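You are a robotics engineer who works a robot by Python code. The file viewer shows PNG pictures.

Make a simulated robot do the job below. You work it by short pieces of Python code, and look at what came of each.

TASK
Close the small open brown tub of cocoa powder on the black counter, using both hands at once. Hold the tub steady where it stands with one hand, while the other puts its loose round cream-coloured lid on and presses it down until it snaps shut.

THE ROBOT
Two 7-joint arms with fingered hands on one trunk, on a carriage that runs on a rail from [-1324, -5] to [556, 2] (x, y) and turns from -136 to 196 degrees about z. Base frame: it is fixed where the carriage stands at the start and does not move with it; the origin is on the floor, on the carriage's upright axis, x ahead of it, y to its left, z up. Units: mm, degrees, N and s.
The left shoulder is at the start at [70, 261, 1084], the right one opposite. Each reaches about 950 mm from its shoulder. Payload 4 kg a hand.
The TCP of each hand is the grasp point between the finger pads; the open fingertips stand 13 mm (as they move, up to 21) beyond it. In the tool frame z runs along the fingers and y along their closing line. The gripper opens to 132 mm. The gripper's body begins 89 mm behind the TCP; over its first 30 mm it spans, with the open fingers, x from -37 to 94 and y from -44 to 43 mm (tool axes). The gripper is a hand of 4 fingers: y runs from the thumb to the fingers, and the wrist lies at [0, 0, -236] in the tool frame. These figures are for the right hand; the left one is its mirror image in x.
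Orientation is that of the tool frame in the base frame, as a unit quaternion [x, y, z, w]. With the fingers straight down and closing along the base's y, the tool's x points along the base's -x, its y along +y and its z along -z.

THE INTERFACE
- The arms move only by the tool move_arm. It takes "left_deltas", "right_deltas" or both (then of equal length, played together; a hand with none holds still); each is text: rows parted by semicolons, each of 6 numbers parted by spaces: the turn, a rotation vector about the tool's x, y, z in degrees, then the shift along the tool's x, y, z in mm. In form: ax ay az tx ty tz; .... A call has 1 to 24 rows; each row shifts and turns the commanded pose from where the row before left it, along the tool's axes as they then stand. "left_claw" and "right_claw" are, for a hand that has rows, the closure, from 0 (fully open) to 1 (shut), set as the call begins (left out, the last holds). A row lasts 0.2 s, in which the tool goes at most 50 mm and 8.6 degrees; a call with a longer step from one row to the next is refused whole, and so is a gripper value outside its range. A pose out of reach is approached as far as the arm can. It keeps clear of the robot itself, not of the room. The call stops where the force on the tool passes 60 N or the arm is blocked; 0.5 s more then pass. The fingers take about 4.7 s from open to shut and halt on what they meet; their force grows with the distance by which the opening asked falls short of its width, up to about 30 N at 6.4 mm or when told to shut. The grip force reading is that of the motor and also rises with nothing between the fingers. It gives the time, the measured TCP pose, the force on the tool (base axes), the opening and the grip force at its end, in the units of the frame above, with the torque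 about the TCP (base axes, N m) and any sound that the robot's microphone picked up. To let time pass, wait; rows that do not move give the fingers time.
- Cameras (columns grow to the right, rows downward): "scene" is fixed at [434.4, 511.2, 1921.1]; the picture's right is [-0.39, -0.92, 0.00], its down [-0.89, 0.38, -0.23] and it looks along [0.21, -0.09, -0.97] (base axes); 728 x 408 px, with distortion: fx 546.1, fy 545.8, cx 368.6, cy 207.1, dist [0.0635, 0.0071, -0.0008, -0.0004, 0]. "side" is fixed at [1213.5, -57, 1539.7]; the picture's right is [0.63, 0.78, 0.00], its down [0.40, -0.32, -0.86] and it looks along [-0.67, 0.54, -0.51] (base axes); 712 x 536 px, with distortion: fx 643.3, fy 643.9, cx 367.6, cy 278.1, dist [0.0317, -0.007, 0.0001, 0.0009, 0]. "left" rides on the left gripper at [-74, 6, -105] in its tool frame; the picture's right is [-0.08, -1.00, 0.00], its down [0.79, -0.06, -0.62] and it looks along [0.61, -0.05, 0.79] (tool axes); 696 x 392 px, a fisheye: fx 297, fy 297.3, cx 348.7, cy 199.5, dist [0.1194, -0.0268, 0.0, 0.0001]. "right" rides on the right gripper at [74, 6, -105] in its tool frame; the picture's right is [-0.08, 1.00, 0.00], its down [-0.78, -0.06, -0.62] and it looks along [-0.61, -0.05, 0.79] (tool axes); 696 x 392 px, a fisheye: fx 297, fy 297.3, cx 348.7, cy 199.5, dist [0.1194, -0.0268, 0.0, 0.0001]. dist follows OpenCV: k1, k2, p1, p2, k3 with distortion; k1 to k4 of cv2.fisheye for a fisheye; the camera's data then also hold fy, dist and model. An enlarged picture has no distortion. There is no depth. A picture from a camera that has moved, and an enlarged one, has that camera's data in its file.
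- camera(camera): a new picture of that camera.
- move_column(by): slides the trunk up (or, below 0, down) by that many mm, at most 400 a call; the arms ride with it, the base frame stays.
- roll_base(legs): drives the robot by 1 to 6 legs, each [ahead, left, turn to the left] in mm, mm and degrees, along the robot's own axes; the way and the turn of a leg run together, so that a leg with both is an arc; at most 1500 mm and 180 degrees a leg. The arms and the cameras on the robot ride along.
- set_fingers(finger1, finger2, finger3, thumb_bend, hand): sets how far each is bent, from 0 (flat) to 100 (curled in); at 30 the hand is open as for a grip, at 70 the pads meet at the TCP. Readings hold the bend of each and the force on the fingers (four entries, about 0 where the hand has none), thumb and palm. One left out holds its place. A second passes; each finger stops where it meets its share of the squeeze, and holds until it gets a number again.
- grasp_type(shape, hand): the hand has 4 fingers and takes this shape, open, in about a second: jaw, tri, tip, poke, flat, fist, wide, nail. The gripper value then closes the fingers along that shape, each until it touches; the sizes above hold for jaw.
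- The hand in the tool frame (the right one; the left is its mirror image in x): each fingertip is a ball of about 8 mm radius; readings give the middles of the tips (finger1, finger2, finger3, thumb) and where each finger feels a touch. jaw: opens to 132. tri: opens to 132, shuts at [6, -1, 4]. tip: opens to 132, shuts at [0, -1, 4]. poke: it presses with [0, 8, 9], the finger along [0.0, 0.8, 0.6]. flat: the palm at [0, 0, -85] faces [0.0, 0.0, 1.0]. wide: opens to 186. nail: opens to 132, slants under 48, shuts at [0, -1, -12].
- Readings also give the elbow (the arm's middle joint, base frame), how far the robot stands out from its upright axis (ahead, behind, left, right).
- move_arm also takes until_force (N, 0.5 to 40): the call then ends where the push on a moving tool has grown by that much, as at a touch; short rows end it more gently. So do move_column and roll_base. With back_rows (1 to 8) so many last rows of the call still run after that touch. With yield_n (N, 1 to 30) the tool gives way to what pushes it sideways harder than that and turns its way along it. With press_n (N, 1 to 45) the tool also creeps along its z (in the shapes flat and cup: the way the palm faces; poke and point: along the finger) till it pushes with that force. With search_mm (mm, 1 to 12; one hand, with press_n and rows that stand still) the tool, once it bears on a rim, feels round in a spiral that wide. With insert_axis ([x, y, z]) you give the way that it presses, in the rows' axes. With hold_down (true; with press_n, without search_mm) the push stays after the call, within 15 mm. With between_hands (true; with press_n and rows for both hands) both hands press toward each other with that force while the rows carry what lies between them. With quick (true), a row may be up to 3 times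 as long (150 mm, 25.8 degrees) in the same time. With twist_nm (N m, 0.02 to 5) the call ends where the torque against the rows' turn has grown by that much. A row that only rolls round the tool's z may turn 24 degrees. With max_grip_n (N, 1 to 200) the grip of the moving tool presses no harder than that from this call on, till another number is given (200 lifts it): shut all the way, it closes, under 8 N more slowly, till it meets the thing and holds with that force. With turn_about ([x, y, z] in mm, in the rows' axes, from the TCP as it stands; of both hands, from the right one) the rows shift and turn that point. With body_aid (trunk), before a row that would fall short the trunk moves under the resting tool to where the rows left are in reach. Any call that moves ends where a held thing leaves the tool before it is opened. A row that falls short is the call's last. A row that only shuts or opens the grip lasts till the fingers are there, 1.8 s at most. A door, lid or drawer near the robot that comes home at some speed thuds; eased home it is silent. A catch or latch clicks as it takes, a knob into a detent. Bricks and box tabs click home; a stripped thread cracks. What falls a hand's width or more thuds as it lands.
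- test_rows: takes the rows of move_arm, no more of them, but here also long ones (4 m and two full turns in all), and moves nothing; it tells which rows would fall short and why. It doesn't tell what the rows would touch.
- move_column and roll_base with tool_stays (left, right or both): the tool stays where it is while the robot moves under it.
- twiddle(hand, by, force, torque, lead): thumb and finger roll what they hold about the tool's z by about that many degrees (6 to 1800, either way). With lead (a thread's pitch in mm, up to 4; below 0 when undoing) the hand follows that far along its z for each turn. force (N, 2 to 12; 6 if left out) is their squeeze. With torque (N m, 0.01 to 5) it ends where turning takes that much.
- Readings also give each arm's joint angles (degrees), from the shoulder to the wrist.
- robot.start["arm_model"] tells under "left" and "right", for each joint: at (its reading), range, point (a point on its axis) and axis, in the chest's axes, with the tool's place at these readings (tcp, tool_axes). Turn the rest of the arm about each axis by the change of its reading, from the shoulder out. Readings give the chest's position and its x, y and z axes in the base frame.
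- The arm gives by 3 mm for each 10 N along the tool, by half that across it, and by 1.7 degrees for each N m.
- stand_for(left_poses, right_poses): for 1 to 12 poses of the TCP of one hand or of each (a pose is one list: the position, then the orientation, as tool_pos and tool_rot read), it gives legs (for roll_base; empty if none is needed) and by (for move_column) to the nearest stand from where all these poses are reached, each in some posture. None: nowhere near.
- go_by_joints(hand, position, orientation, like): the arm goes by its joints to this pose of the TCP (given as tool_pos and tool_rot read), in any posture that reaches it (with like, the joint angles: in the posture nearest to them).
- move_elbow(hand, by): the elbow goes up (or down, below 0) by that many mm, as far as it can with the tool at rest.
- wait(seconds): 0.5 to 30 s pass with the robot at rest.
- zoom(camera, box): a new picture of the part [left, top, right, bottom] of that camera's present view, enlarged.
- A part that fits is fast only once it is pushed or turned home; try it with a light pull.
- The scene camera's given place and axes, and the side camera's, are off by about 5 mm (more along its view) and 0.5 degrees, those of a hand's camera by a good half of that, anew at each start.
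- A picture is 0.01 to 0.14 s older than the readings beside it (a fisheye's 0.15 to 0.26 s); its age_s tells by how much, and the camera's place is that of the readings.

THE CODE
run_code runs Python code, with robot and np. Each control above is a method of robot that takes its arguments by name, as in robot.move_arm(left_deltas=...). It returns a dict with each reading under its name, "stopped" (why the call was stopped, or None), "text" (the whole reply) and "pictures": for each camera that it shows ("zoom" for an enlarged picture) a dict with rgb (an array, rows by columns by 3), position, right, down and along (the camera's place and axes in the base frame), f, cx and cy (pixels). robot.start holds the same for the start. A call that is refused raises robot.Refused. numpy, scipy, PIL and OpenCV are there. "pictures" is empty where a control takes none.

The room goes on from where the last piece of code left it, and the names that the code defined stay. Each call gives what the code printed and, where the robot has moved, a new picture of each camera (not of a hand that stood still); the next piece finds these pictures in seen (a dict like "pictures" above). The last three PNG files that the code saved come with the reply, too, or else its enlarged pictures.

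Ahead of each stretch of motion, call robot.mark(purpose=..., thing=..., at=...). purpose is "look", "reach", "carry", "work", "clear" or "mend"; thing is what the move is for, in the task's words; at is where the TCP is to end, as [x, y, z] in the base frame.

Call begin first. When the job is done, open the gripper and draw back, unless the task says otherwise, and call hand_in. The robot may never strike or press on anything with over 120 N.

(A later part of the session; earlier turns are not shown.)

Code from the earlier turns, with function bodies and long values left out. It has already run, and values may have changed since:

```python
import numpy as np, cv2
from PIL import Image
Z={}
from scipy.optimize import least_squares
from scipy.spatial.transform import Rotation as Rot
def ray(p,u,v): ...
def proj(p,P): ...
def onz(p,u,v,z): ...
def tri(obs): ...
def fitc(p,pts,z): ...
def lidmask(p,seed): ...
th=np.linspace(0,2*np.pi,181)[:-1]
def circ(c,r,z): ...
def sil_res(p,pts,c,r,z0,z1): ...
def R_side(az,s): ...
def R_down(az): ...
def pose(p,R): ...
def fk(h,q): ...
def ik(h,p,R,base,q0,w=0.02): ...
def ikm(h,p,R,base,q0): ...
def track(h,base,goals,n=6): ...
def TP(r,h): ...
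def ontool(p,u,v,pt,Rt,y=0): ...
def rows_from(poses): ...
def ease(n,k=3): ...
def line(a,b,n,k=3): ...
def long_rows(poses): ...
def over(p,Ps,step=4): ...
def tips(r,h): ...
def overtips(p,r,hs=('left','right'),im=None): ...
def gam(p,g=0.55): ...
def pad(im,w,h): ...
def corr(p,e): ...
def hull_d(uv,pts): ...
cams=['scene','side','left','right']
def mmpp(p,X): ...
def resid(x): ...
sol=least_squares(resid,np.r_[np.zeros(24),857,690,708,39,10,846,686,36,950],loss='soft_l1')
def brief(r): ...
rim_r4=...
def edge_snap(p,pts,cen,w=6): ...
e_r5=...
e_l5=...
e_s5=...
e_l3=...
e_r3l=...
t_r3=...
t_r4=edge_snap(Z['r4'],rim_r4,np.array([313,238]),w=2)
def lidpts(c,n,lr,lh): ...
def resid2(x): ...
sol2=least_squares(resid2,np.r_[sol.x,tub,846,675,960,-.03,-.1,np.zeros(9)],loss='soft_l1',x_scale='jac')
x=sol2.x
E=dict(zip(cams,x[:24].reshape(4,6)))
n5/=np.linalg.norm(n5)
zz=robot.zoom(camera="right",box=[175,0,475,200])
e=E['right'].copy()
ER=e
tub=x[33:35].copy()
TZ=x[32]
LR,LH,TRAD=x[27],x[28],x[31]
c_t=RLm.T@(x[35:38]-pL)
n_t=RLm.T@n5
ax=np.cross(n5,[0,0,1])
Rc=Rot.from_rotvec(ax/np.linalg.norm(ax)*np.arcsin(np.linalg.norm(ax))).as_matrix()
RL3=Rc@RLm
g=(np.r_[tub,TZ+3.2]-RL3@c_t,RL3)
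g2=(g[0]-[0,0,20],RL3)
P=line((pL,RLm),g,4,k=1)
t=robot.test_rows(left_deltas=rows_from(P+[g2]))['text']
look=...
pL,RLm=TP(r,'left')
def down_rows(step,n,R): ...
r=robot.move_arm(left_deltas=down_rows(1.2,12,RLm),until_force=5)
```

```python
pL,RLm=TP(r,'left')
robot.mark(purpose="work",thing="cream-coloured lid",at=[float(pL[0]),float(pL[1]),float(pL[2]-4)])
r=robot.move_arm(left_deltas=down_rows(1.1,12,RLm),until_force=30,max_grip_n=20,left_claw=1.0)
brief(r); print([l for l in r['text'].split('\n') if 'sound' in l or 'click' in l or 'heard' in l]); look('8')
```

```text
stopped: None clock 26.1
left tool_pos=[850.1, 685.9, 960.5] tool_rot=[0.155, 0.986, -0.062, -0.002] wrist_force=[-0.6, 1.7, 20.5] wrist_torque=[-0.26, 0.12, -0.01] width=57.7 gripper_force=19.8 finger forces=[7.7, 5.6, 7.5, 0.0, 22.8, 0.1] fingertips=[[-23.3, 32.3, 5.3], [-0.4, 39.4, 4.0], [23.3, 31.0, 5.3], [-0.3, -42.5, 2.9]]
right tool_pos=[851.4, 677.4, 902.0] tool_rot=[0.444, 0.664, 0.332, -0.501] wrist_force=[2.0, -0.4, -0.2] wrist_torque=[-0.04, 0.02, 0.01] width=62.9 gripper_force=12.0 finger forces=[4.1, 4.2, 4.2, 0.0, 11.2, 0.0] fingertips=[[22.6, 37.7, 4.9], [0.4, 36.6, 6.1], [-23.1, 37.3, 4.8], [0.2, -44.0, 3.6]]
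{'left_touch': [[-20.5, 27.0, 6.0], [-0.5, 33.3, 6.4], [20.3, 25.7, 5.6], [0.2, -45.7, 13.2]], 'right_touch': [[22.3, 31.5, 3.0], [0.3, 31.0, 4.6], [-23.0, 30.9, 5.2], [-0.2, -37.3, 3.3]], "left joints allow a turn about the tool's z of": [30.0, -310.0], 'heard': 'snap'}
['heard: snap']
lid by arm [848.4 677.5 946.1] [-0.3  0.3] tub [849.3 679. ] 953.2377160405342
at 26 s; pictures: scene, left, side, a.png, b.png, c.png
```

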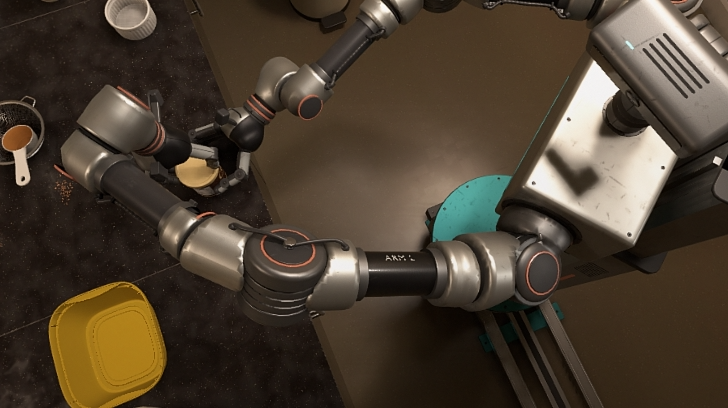

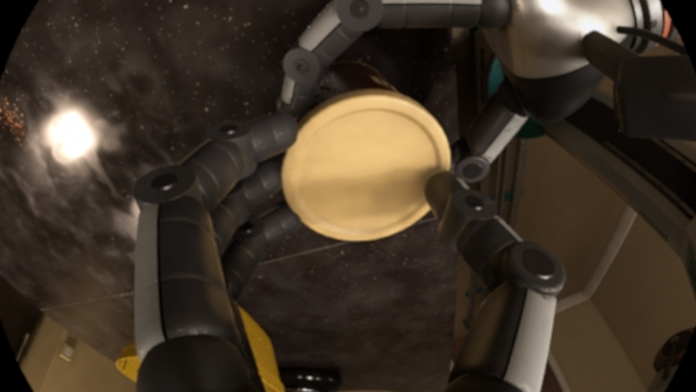

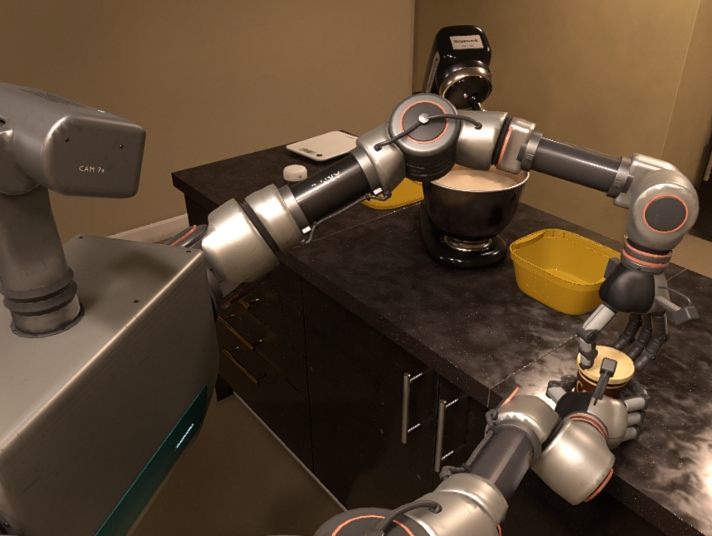

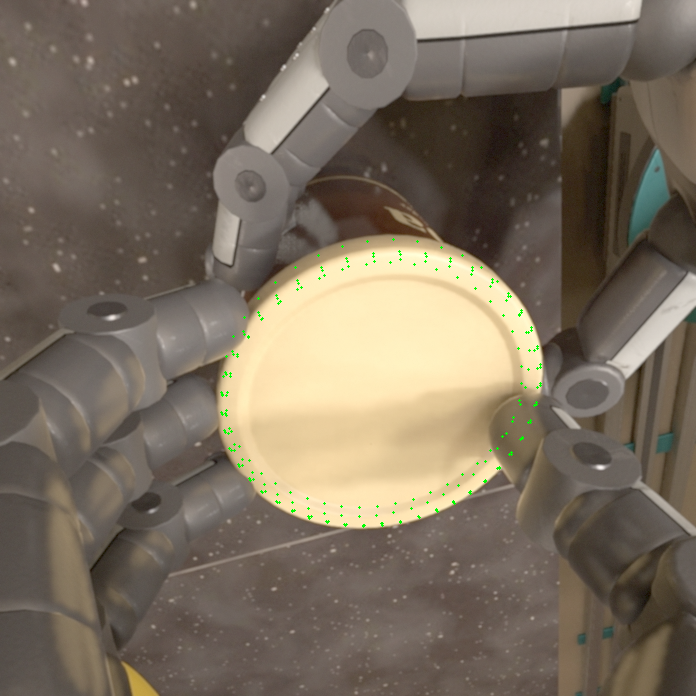

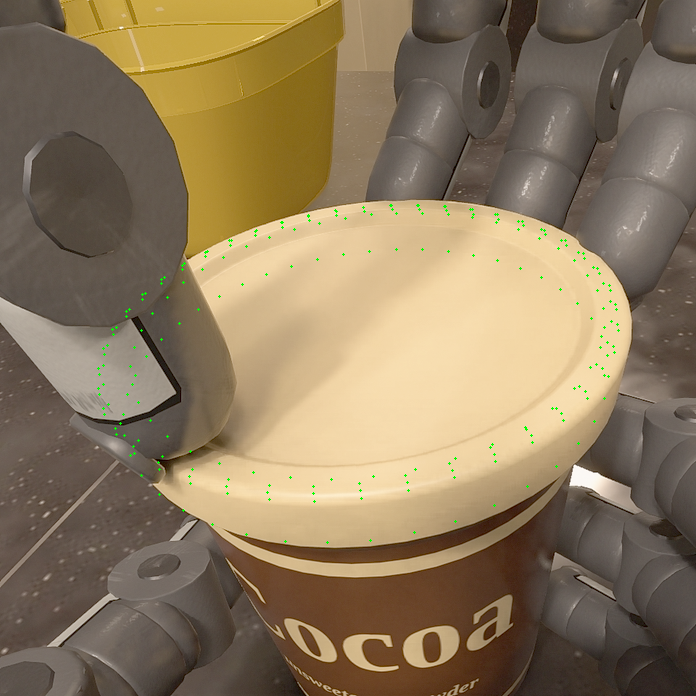

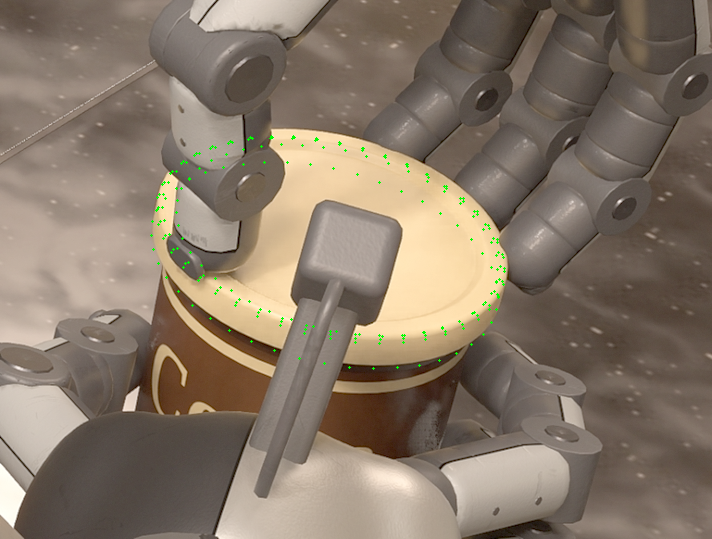

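```python
e_r8=edge_snap(Z['r8'],[(200,250),(250,228),(320,208),(400,200),(470,204),(540,220),(610,265),(630,305),(628,350),(618,390),(605,430),(570,469),(510,505),(440,534),(360,547),(280,545),(215,526),(178,502)],np.array([380,370]))
e_l8=edge_snap(Z['l8'],[(218,405),(224,447),(242,483),(277,510),(320,524),(365,528),(410,522),(455,505),(487,482),(543,370),(536,330),(514,293),(479,261),(434,241),(388,236),(337,246),(292,267),(260,293),(223,365)],np.array([380,383]))
e_s8=edge_snap(Z['s8'],[(280,128),(320,130),(360,137),(410,154),(450,177),(485,207),(508,270),(500,305),(478,336),(440,358),(400,367),(345,366),(260,345),(220,323),(160,257),(152,220),(160,180)],np.array([330,248]))
def f8(a):
    L=lidpts(a[:3],a[3:5],LR,LH); J=a[5:].reshape(2,3)
    return np.concatenate([J.ravel()/0.6]+[hull_d(proj(corr(Z[k],e),L),pts)*mmpp(Z[k],a[:3])/0.3 for k,e,pts in (('r8',ER+np.r_[J[0],0,0,0],e_r8),('l8',E['left']+np.r_[J[1],0,0,0],e_l8),('s8',E['side'],e_s8))])
s8=least_squares(f8,np.r_[849,679,946,0,0,np.zeros(6)],loss='soft_l1',x_scale='jac')
print(s8.x[:3].round(1),np.degrees(s8.x[3:5]).round(2),'top',s8.x[2]+LH,'rim',TZ,np.abs(s8.fun).mean(),s8.x[5:].round(1))
```

```text
[848.8 677.3 948.1] [ 0.21 -0.41] top 956.6271617233474 rim 953.2377160405342 0.5042732209797041 [-1.3 -1.3 -0.5  0.7  0.9  0.6]
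at 26 s; pictures: none, as the robot has not moved
```

```python
pL,RLm=TP(r,'left')
robot.mark(purpose="work",thing="cream-coloured lid",at=[float(pL[0]),float(pL[1]),float(pL[2]+2)])
r=robot.move_arm(left_deltas=down_rows(-2.0,5,RLm)+'; '+down_rows(-1.0,2,RLm)+'; 0 0 0 0 0 0; 0 0 0 0 0 0',max_grip_n=12,left_claw=1.0)
brief(r); look('9')
```

```text
stopped: None clock 28.1
left tool_pos=[849.5, 687.1, 962.2] tool_rot=[0.156, 0.986, -0.057, -0.004] wrist_force=[1.0, 2.0, -0.3] wrist_torque=[0.18, -0.06, 0.0] width=58.3 gripper_force=11.5 finger forces=[5.9, 3.6, 5.4, 0.1, 14.1, 0.0] fingertips=[[-23.3, 32.3, 5.3], [-0.4, 39.4, 4.0], [23.3, 31.0, 5.3], [-0.3, -42.5, 2.9]]
right tool_pos=[852.1, 678.6, 901.8] tool_rot=[0.444, 0.664, 0.331, -0.502] wrist_force=[-0.5, -2.6, 0.3] wrist_torque=[-0.06, -0.01, 0.0] width=63.0 gripper_force=12.0 finger forces=[3.6, 3.4, 3.6, 0.0, 12.5, 0.0] fingertips=[[22.6, 37.7, 4.9], [0.4, 36.6, 6.1], [-22.9, 36.0, 5.4], [0.2, -44.0, 3.6]]
{'left_mean force': [1.01, 1.92, 0.17], 'left_touch': [[-20.5, 25.9, 6.0], [0.1, 33.6, 5.8], [20.1, 25.4, 6.2], [0.5, -46.3, 13.1]], 'right_mean force': [-0.94, -1.78, 0.37], 'right_touch': [[22.5, 30.9, 3.3], [0.1, 30.7, 4.8], [-23.0, 29.3, 5.3], [-0.1, -38.2, 2.7]], "left joints allow a turn about the tool's z of": [30.0, -310.0]}
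lid by arm [847.8 678.9 947.7] [-0.2 -0.3] tub [849.3 679. ] 953.2377160405342
at 28 s; pictures: scene, side, a.png, b.png, c.png
```

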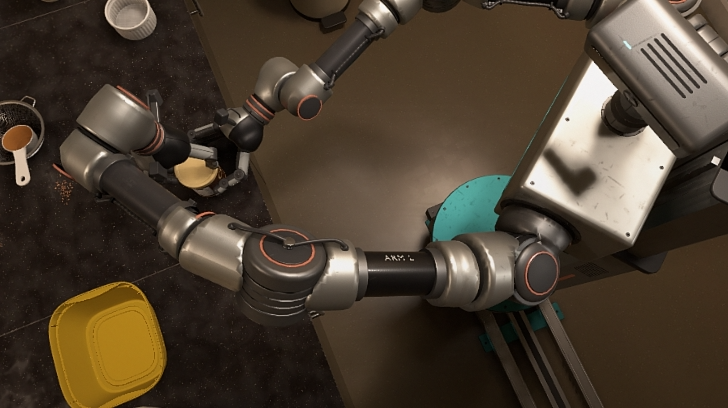

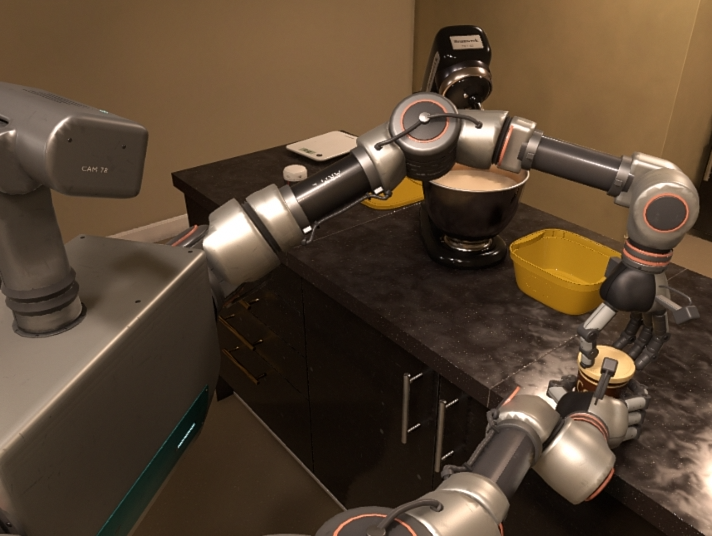

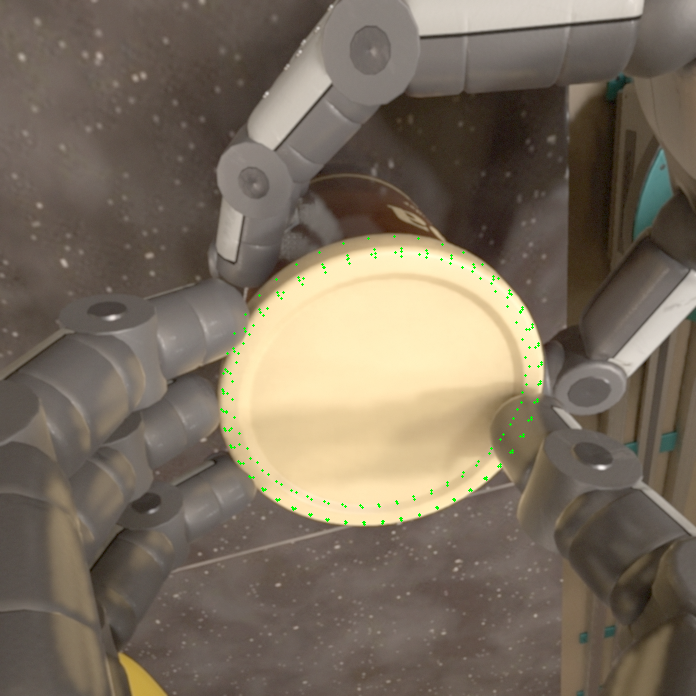

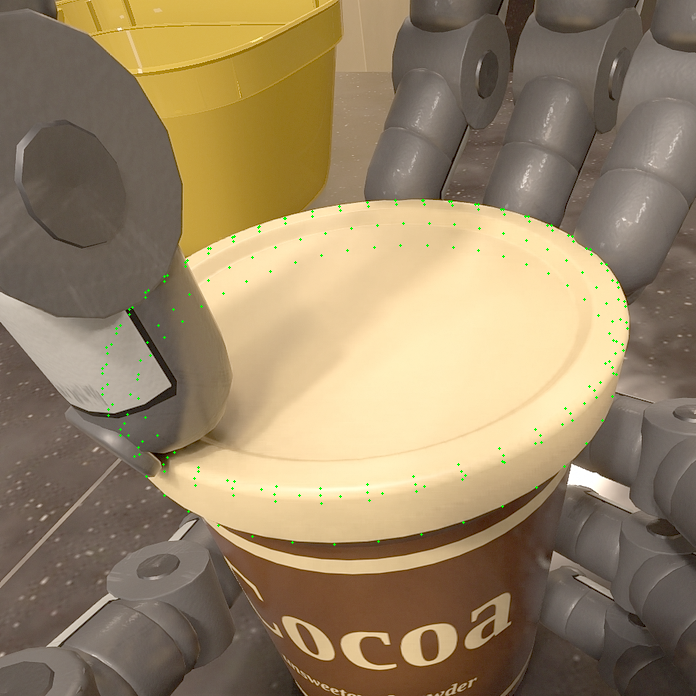

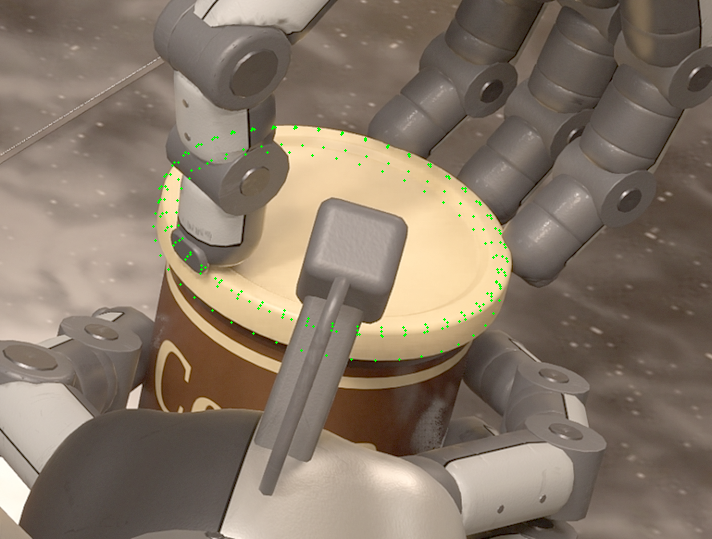

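```python
r=robot.move_arm(left_deltas=down_rows(-0.8,4,RLm)+'; 0 0 0 0 0 0; 0 0 0 0 0 0; 0 0 0 0 0 0',until_force=3.5)
brief(r); look('10')
```

```text
stopped: stopped in row 5 (left hand): the held thing left the tool; the commanded pose is now the measured one clock 29.8
left tool_pos=[853.0, 688.1, 968.7] tool_rot=[0.156, 0.986, -0.057, -0.003] wrist_force=[3.9, 5.4, 2.6] wrist_torque=[-0.05, 0.04, -0.02] width=29.6 gripper_force=12.1 finger forces=[4.4, 2.3, 3.2, 0.0, 4.1, 0.0] fingertips=[[-22.5, 18.5, 4.8], [0.4, 25.2, 5.3], [22.9, 17.9, 4.2], [-0.1, -20.5, 0.8]]
right tool_pos=[851.5, 674.1, 905.6] tool_rot=[0.436, 0.668, 0.336, -0.501] wrist_force=[-1.0, -4.8, 1.1] wrist_torque=[0.18, -0.3, 0.08] width=62.8 gripper_force=11.8 finger forces=[1.6, 3.5, 4.5, 0.0, 13.7, 0.0] fingertips=[[23.2, 32.9, 5.2], [0.7, 35.7, 5.1], [-22.9, 36.0, 5.4], [-0.5, -44.8, 3.0]]
{'left_touch': [[-20.1, 13.8, 6.1], [-0.5, 19.2, 6.8], [19.1, 13.4, 6.1], [6.5, -20.7, 11.7]], 'right_touch': [[21.3, 27.0, 3.2], [-0.2, 30.5, 5.8], [-23.1, 31.3, 4.7], [-1.2, -38.1, 3.1]], "left joints allow a turn about the tool's z of": [30.0, -310.0], 'stopped in row 5 (left hand)': 'the held thing left the tool; the commanded pose is now the measured one'}
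lid by arm [851.3 679.9 954.2] [-0.3 -0.3] tub [849.3 679. ] 953.2377160405342
at 30 s; pictures: scene, right, left, side, a.png, b.png, c.png
```

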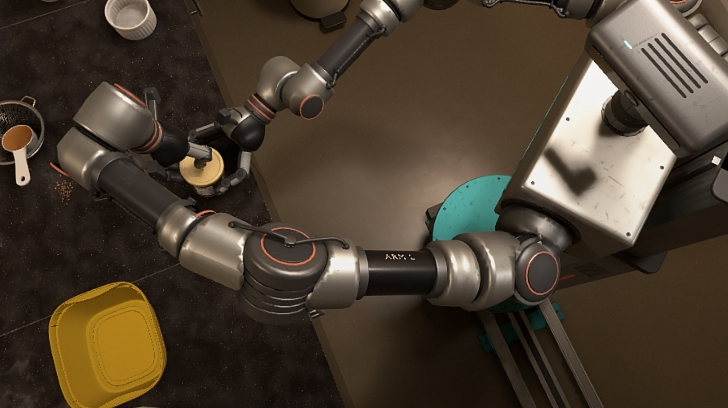

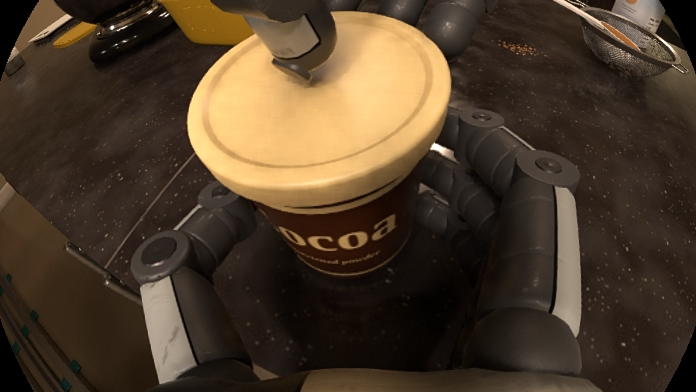

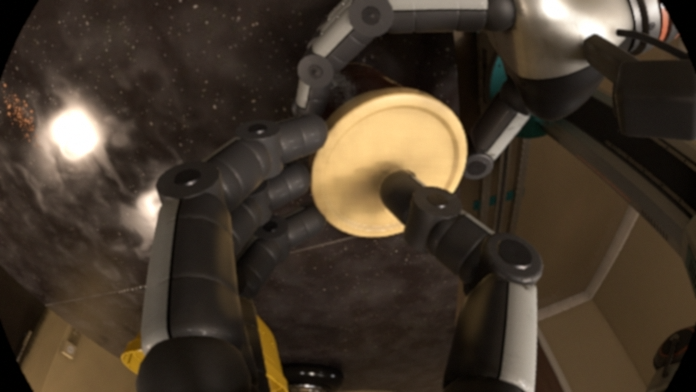

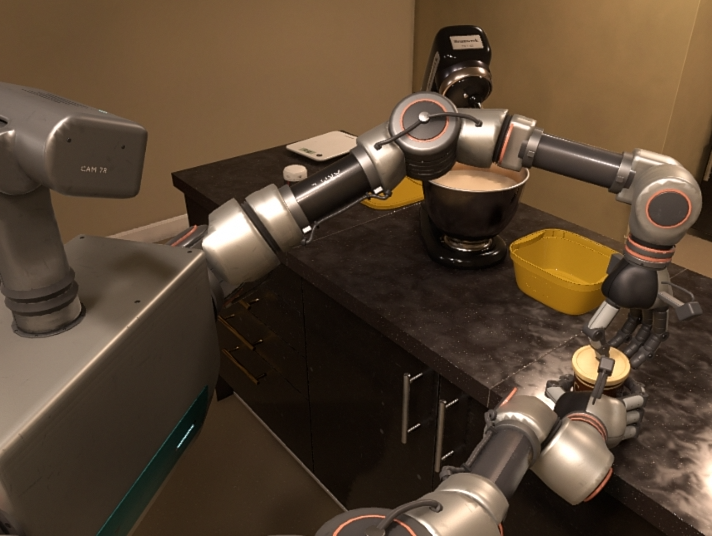

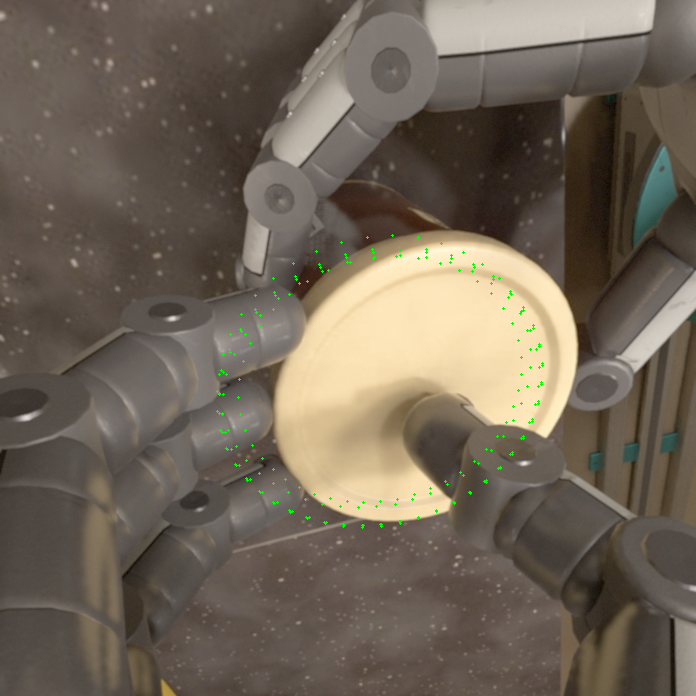

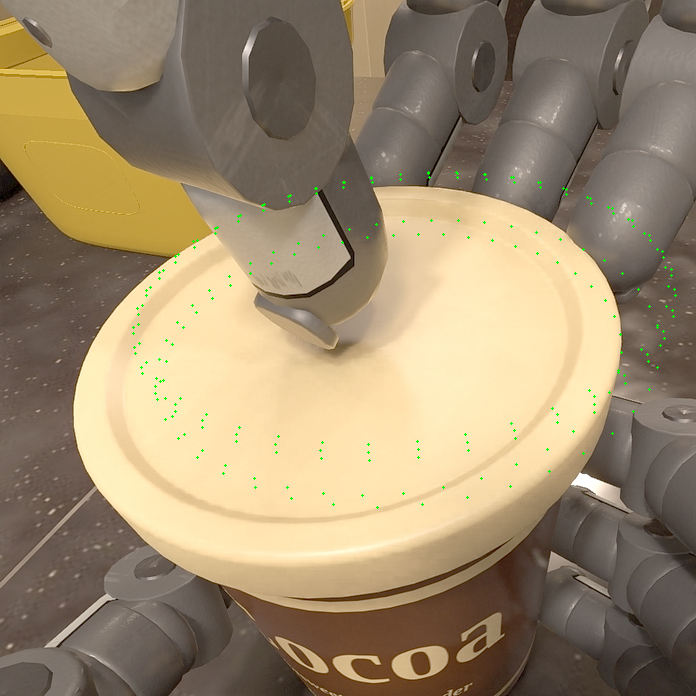

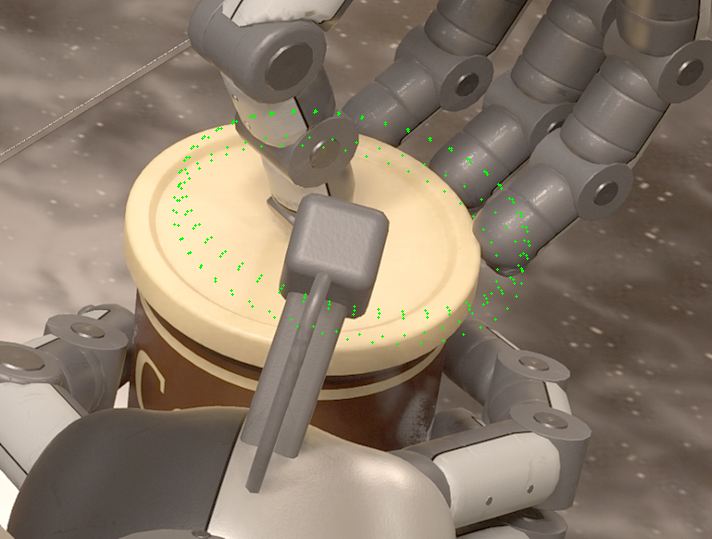

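```python
robot.mark(purpose="clear",thing="cream-coloured lid",at=r['left_tool_pos'])
r=robot.move_arm(left_deltas='; '.join(['0 0 0 0 0 0']*8),left_claw=0.33)
brief(r); look('11')
```

```text
stopped: None clock 33.0
left tool_pos=[852.9, 688.5, 968.4] tool_rot=[0.156, 0.986, -0.058, -0.004] wrist_force=[-0.6, -0.3, 0.2] wrist_torque=[0.02, 0.02, 0.02] width=86.0 gripper_force=0.1 finger forces=[0.0, 0.1, 0.1, 0.0, 0.0, 0.0] fingertips=[[-23.0, 52.5, 5.6], [0.2, 52.3, 4.6], [22.7, 52.9, 5.1], [-0.2, -53.5, 4.1]]
right tool_pos=[852.5, 676.7, 903.3] tool_rot=[0.44, 0.666, 0.333, -0.502] wrist_force=[1.2, 0.2, 0.7] wrist_torque=[-0.07, 0.01, 0.01] width=62.6 gripper_force=12.2 finger forces=[2.6, 4.1, 4.8, 0.1, 11.1, 0.1] fingertips=[[23.2, 34.5, 5.5], [0.7, 36.8, 5.9], [-22.9, 36.4, 4.5], [-0.5, -44.8, 3.0]]
{'left_mean force': [0.38, 0.8, 0.25], 'right_mean force': [-0.47, -0.78, 1.14], 'right_touch': [[22.2, 29.5, 3.2], [-0.9, 30.9, 5.9], [-22.4, 31.2, 4.8], [1.0, -37.5, 2.4]], "left joints allow a turn about the tool's z of": [30.0, -310.0]}
lid by arm [851.2 680.3 953.9] [-0.2 -0.2] tub [849.3 679. ] 953.2377160405342
at 33 s; pictures: scene, left, side, a.png, b.png, c.png
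```

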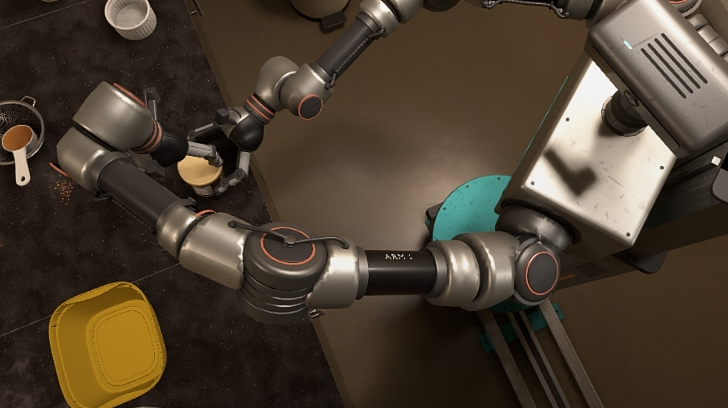

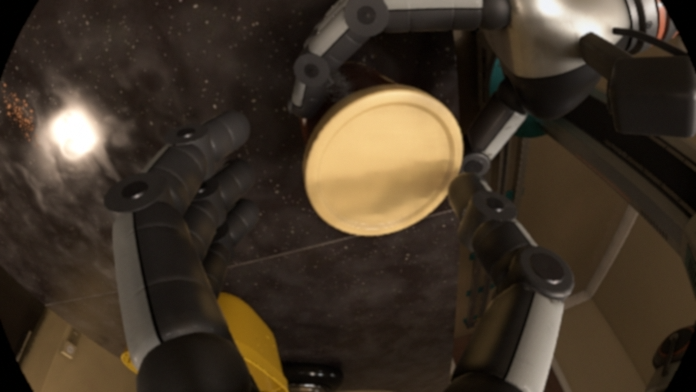

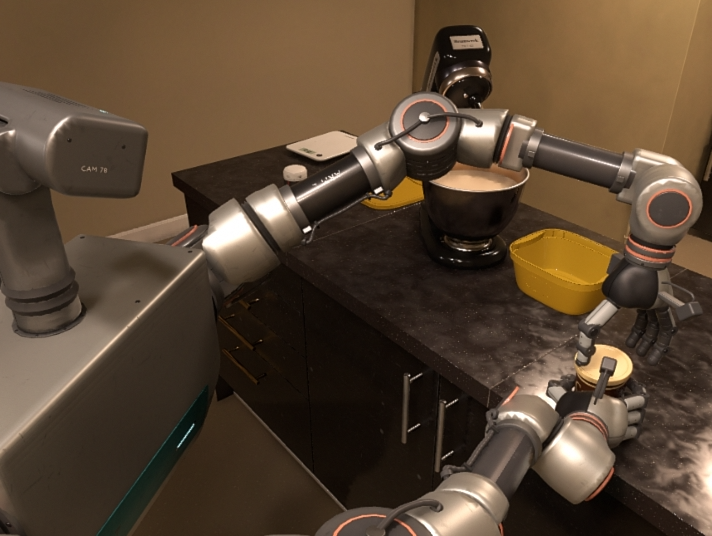

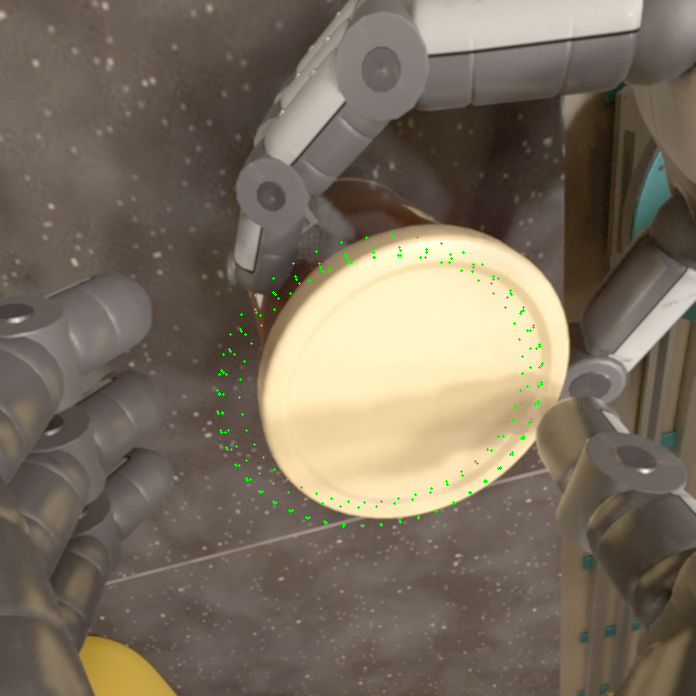

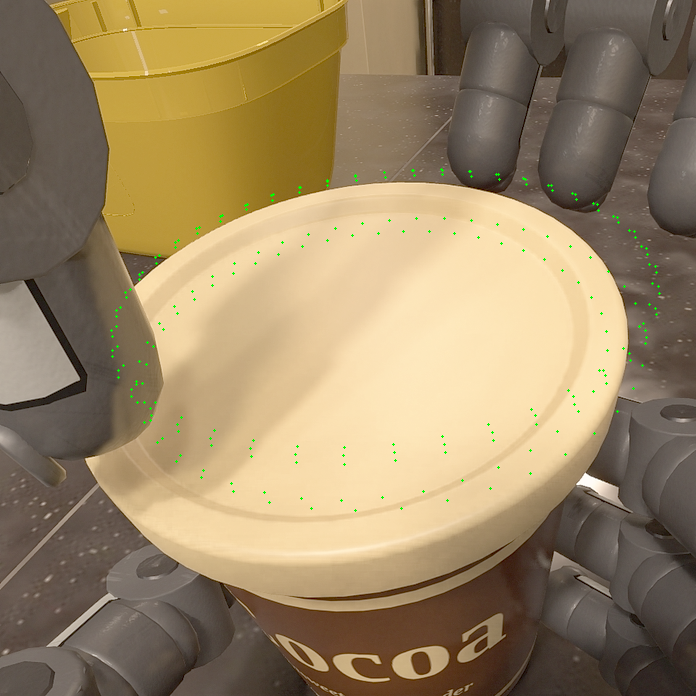

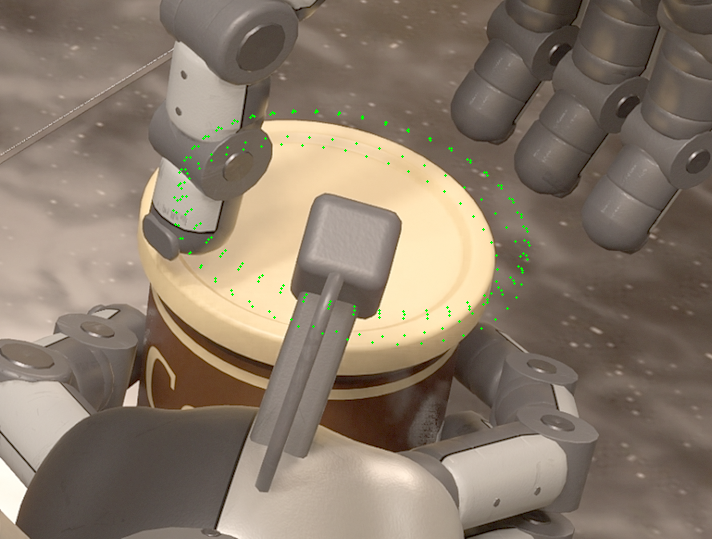

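```python
def fitlid(obs,x0):
    def f(a):
        L=lidpts(a[:3],a[3:5],LR,LH); J=a[5:].reshape(2,3)
        es={'r':ER+np.r_[J[0],0,0,0],'l':E['left']+np.r_[J[1],0,0,0],'s':E['side']}
        return np.concatenate([J.ravel()/0.6]+[hull_d(proj(corr(Z[k],es[k[0]]),L),pts)*mmpp(Z[k],a[:3])/0.3 for k,pts in obs])
    s=least_squares(f,np.r_[x0,np.zeros(6)],loss='soft_l1',x_scale='jac'); J=s.x[5:].reshape(2,3)
    print(s.x[:3].round(1),np.degrees(s.x[3:5]).round(2),np.abs(s.fun).mean().round(2),s.x[5:].round(1))
    return s.x,{'r':ER+np.r_[J[0],0,0,0],'l':E['left']+np.r_[J[1],0,0,0],'s':E['side']}
e_r11=edge_snap(Z['r11'],[(160,263),(230,218),(310,191),(400,182),(470,188),(540,210),(595,255),(625,320),(620,380),(605,440),(570,492),(510,541),(440,577),(360,596),(290,597),(225,584),(170,558),(115,510)],np.array([360,390]))
e_l11=edge_snap(Z['l11'],[(258,395),(266,443),(292,485),(335,511),(385,518),(435,511),(485,488),(520,460),(563,390),(569,345),(558,298),(525,257),(475,231),(420,225),(365,237),(315,268),(280,310),(263,352)],np.array([413,371]))
e_s11=edge_snap(Z['s11'],[(280,119),(320,121),(370,134),(420,158),(462,193),(490,235),(494,275),(482,317),(450,352),(405,372),(350,377),(250,353),(205,326),(165,290),(139,225),(148,185)],np.array([317,248]))
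a11,E11=fitlid((('r11',e_r11),('l11',e_l11),('s11',e_s11)),[847,672,951,0,-.08])
a8,E8=fitlid((('r8',e_r8),('l8',e_l8),('s8',e_s8)),[849,679,947,0,0])
from scipy.ndimage import map_coordinates
def band(k,e,a,azs):
    p=corr(Z[k],e); n=np.r_[a[3:5],1]; n/=np.linalg.norm(n); out=[]
    g=(p['rgb'][...,1]/255.)**.55
    for az in azs:
        u=np.array([np.cos(np.radians(az)),np.sin(np.radians(az)),0]); u-=n*(u@n); u/=np.linalg.norm(u)
        d=np.arange(6,20,.05); uv=proj(p,a[:3]+35.6*u-d[:,None]*n); v=map_coordinates(g,[uv[:,1],uv[:,0]],order=1)
        dv=v[6:]-v[:-6]; idx=np.where(dv<0.5*dv.min())[0]; last=idx[idx>idx[-1]-12]
        out.append(round(float(d[3+last[np.argmin(dv[last])]]),1))
    return out
azs=(260,275,290,305,320,335)
print('band lower edge below lid skirt, right cam: pressed',band('r8',E8['r'],a8,azs),'now',band('r11',E11['r'],a11,azs))
azs=(235,250,265,320,335,350)
print('side cam: pressed',band('s8',E8['s'],a8,azs),'now',band('s11',E11['s'],a11,azs))
```

```text
[849.  671.3 951.2] [ 0.37 -6.59] 0.77 [-0.2 -0.1 -0.   0.2  0.8  0.2]
[848.8 677.3 948.1] [ 0.21 -0.41] 0.5 [-1.3 -1.3 -0.5  0.7  0.9  0.6]
band lower edge below lid skirt, right cam: pressed [10.4, 10.8, 10.8, 10.8, 10.8, 10.5] now [10.5, 10.3, 10.5, 10.7, 10.5, 10.2]
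side cam: pressed [11.0, 11.4, 11.4, 11.2, 11.2, 11.2] now [11.8, 11.6, 11.6, 11.3, 11.0, 10.6]
at 33 s; pictures: none, as the robot has not moved
```

```python
e_r7=edge_snap(Z['r7'],[(200,243),(250,221),(320,200),(400,191),(470,193),(540,208),(605,247),(630,290),(630,340),(620,385),(605,422),(570,459),(510,495),(440,522),(360,536),(280,534),(215,518),(170,490)],np.array([380,360]))
e_l7=edge_snap(Z['l7'],e_l5,np.array([378,378]))
e_s7=edge_snap(Z['s7'],[(285,122),(325,124),(365,131),(415,149),(455,172),(490,203),(513,262),(505,298),(483,329),(445,350),(405,358),(345,357),(265,337),(225,315),(165,250),(157,213),(165,173)],np.array([335,240]))
a7,E7=fitlid((('r7',e_r7),('l7',e_l7),('s7',e_s7)),[849,679,950,0,0])
print('before snap',band('r7',E7['r'],a7,(260,275,290,305,320,335)),band('s7',E7['s'],a7,(235,250,265,320,335,350)))
n=np.r_[a11[3:5],1]; n/=np.linalg.norm(n)
bc=a11[:3]-(a8[2]-862.2)*n; lo=np.array([0,0,-1.]); lo-=n*(lo@n); lo/=np.linalg.norm(lo); piv=bc+33*lo; print('base',bc,'pivot',piv)
ax=np.cross(n,[0,0,1]); rv=ax/np.linalg.norm(ax)*np.arcsin(np.linalg.norm(ax))
pR,RRm=TP(r,'right'); pL,RLm=TP(r,'left')
PRr=[(piv+Rot.from_rotvec(rv*t).apply(pR-piv),Rot.from_rotvec(rv*t).as_matrix()@RRm) for t in ease(8,2)]
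PLu=line((pL,RLm),(pL+[-25,-10,85],R_down(80)),8,2)
print(PRr[-1][0]); print(robot.test_rows(left_deltas=rows_from(PLu),right_deltas=rows_from(PRr))['text'])
```

```text
[848.8 678.8 949.4] [ 0.26 -0.44] 0.61 [-0.2 -0.1 -0.   0.2 -0.7  0.1]
before snap [12.2, 12.4, 12.4, 12.4, 12.4, 12.2] [12.3, 12.6, 12.6, 12.7, 12.4, 12.4]
base [848.44852885 681.14103299 865.83164774] pivot [850.27346722 648.40876726 862.05429678]
[852.24747484 681.22931485 899.80975045]
every row is in reach
left fingertips at the last pose, as now bent (base frame): [[858.0, 726.0, 1046.0], [836.0, 730.0, 1046.0], [813.0, 735.0, 1046.0], [817.0, 625.0, 1048.0]]
right fingertips at the last pose, as now bent (base frame): [[880.0, 708.0, 918.0], [884.0, 701.0, 896.0], [887.0, 692.0, 875.0], [810.0, 667.0, 901.0]]
at 33 s; pictures: scene, side
```

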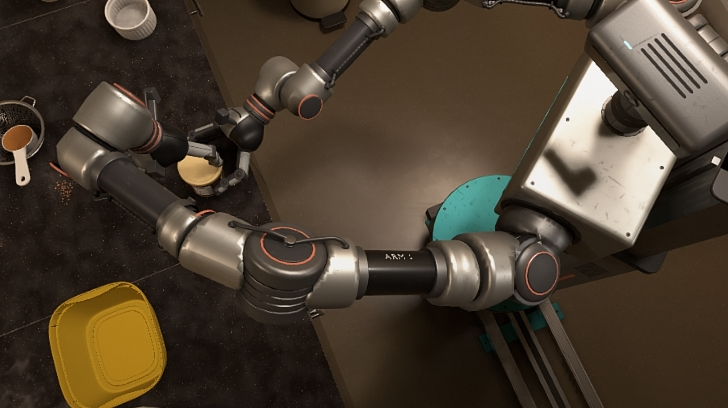

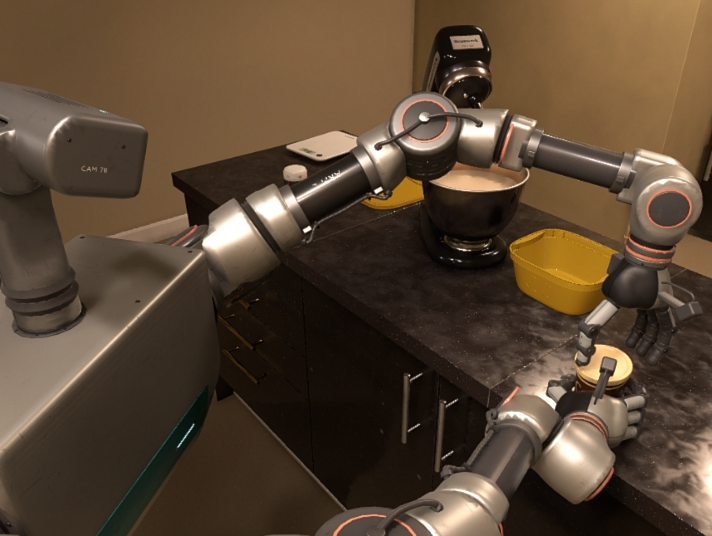

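```python
robot.mark(purpose="mend",thing="tub of cocoa powder",at=[float(v) for v in PRr[-1][0]])
r=robot.move_arm(left_deltas=rows_from(PLu),right_deltas=rows_from(PRr),left_claw=0.0)
brief(r)
Z['r12']=robot.zoom(camera="right",box=[175,0,475,290])['pictures']['zoom']
Z['s12']=robot.zoom(camera="side",box=[552,325,668,412])['pictures']['zoom']
Z['l12']=robot.zoom(camera="left",box=[250,10,480,190])['pictures']['zoom']
c12=piv+Rot.from_rotvec(rv).apply(a11[:3]-piv); print(c12)
for k,f in (('l','a'),('r','b'),('s','c')):
    Image.fromarray(over(corr(gam(Z[k+'12']),E11[k]),[lidpts(c12,(0,0),LR,LH),circ(c12,34,862.2)])).save(f+'.png')
```

```text
stopped: None clock 35.0
left tool_pos=[825.6, 678.6, 1051.3] tool_rot=[0.087, 0.996, 0.001, 0.0] wrist_force=[-0.8, -0.6, 0.7] wrist_torque=[-0.01, 0.0, -0.02] width=132.2 gripper_force=0.0 finger forces=[0.1, 0.0, 0.0, 0.1, 0.0, 0.0] fingertips=[[-22.3, 73.8, 4.9], [-0.7, 74.4, 5.5], [22.2, 74.0, 4.9], [0.4, -75.7, 4.1]]
right tool_pos=[851.8, 681.5, 900.0] tool_rot=[0.467, 0.684, 0.295, -0.477] wrist_force=[-0.5, 0.3, 2.6] wrist_torque=[-0.02, 0.02, 0.04] width=62.6 gripper_force=12.5 finger forces=[2.5, 4.0, 5.0, 0.0, 11.1, 0.0] fingertips=[[23.2, 34.5, 5.5], [0.7, 36.8, 5.9], [-22.9, 36.4, 4.5], [-0.3, -44.0, 2.3]]
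{'right_touch': [[22.1, 28.5, 4.0], [0.1, 30.8, 5.8], [-23.2, 30.6, 5.1], [0.3, -37.5, 3.2]], "left joints allow a turn about the tool's z of": [50.0, -300.0], "right joints allow a turn about the tool's z of": [130.0, -250.0]}
[848.43645464 681.35759706 947.94908963]
at 35 s; pictures: scene, right, left, side, a.png, b.png, c.png
```

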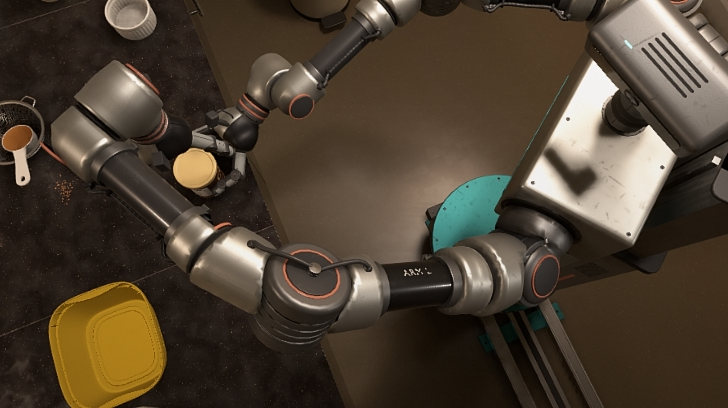

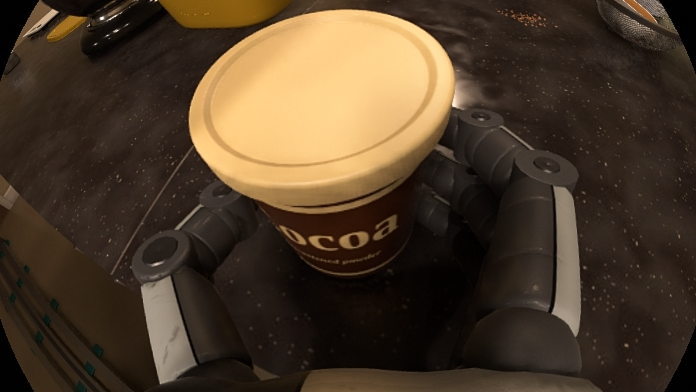

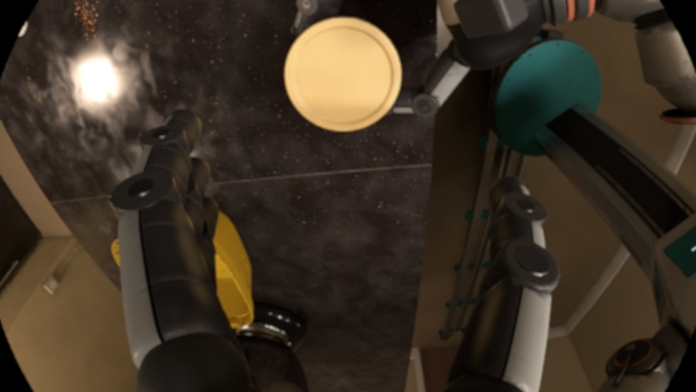

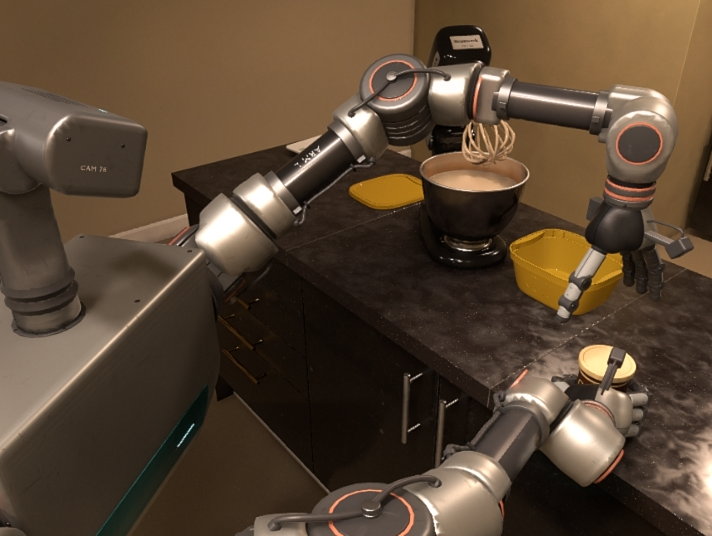

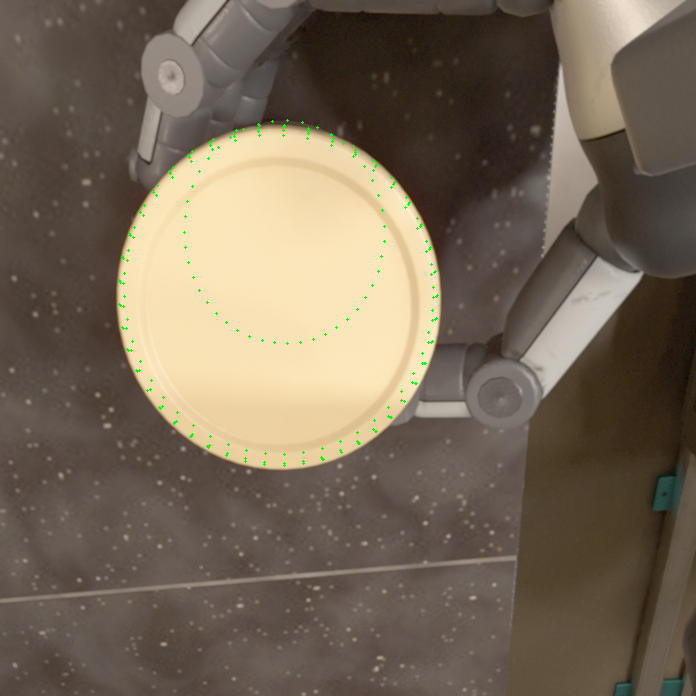

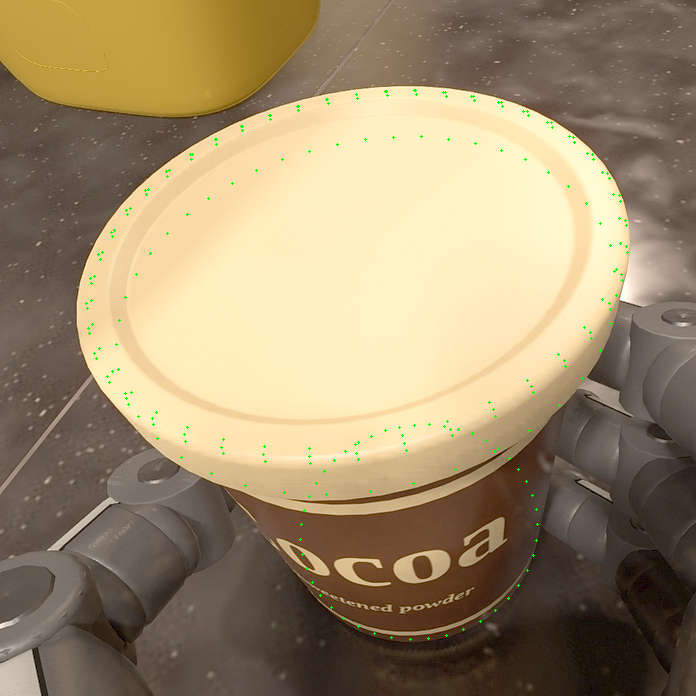

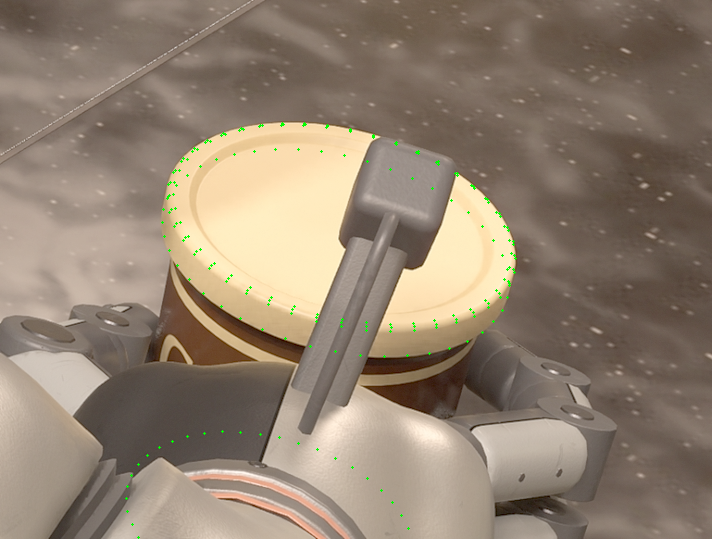

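```python
pR,RRm=TP(r,'right'); gRb=(pR-125*RRm[:,2],RRm)
robot.mark(purpose="clear",thing="tub of cocoa powder",at=[float(v) for v in gRb[0]])
r=robot.move_arm(right_deltas='0 0 0 0 0 0; 0 0 0 0 0 0; 0 0 0 0 0 0; '+rows_from(line((pR,RRm),gRb,8)),right_claw=0.0)
brief(r)
Z['r13']=robot.zoom(camera="right",box=[255,0,440,165])['pictures']['zoom']
Z['s13']=robot.zoom(camera="side",box=[544,336,664,426])['pictures']['zoom']
Z['c13']=robot.zoom(camera="scene",box=[141,138,261,206])['pictures']['zoom']
for k,f in (('r13','a'),('s13','b'),('c13','c')): Image.fromarray(gam(Z[k],.7)['rgb']).save(f+'.png')
print(band('s13',E['side'],np.r_[c12,0,0],(235,250,265,280,300,320,335,350)))
```

```text
stopped: None clock 39.0
left tool_pos=[826.2, 677.6, 1051.1] tool_rot=[0.087, 0.996, 0.001, 0.0] wrist_force=[-0.6, 0.6, -0.1] wrist_torque=[-0.01, -0.01, 0.02] width=132.2 gripper_force=0.1 finger forces=[0.0, 0.0, 0.0, 0.1, 0.0, 0.1] fingertips=[[-22.3, 73.8, 4.9], [-0.7, 74.4, 5.5], [22.2, 74.0, 4.9], [0.4, -75.7, 4.1]]
right tool_pos=[898.8, 575.2, 948.1] tool_rot=[0.468, 0.683, 0.297, -0.476] wrist_force=[0.7, 0.3, -0.9] wrist_torque=[-0.04, 0.0, 0.03] width=131.9 gripper_force=0.0 finger forces=[0.0, 0.0, 0.0, 0.0, 0.0, 0.0] fingertips=[[23.1, 74.1, 6.2], [-0.2, 73.8, 5.8], [-22.7, 74.1, 5.0], [0.7, -76.5, 3.8]]
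{"right joints allow a turn about the tool's z of": [130.0, -280.0]}
[11.5, 11.4, 11.6, 11.5, 11.2, 17.0, 11.3, 10.8]
at 39 s; pictures: scene, right, side, a.png, b.png, c.png
```

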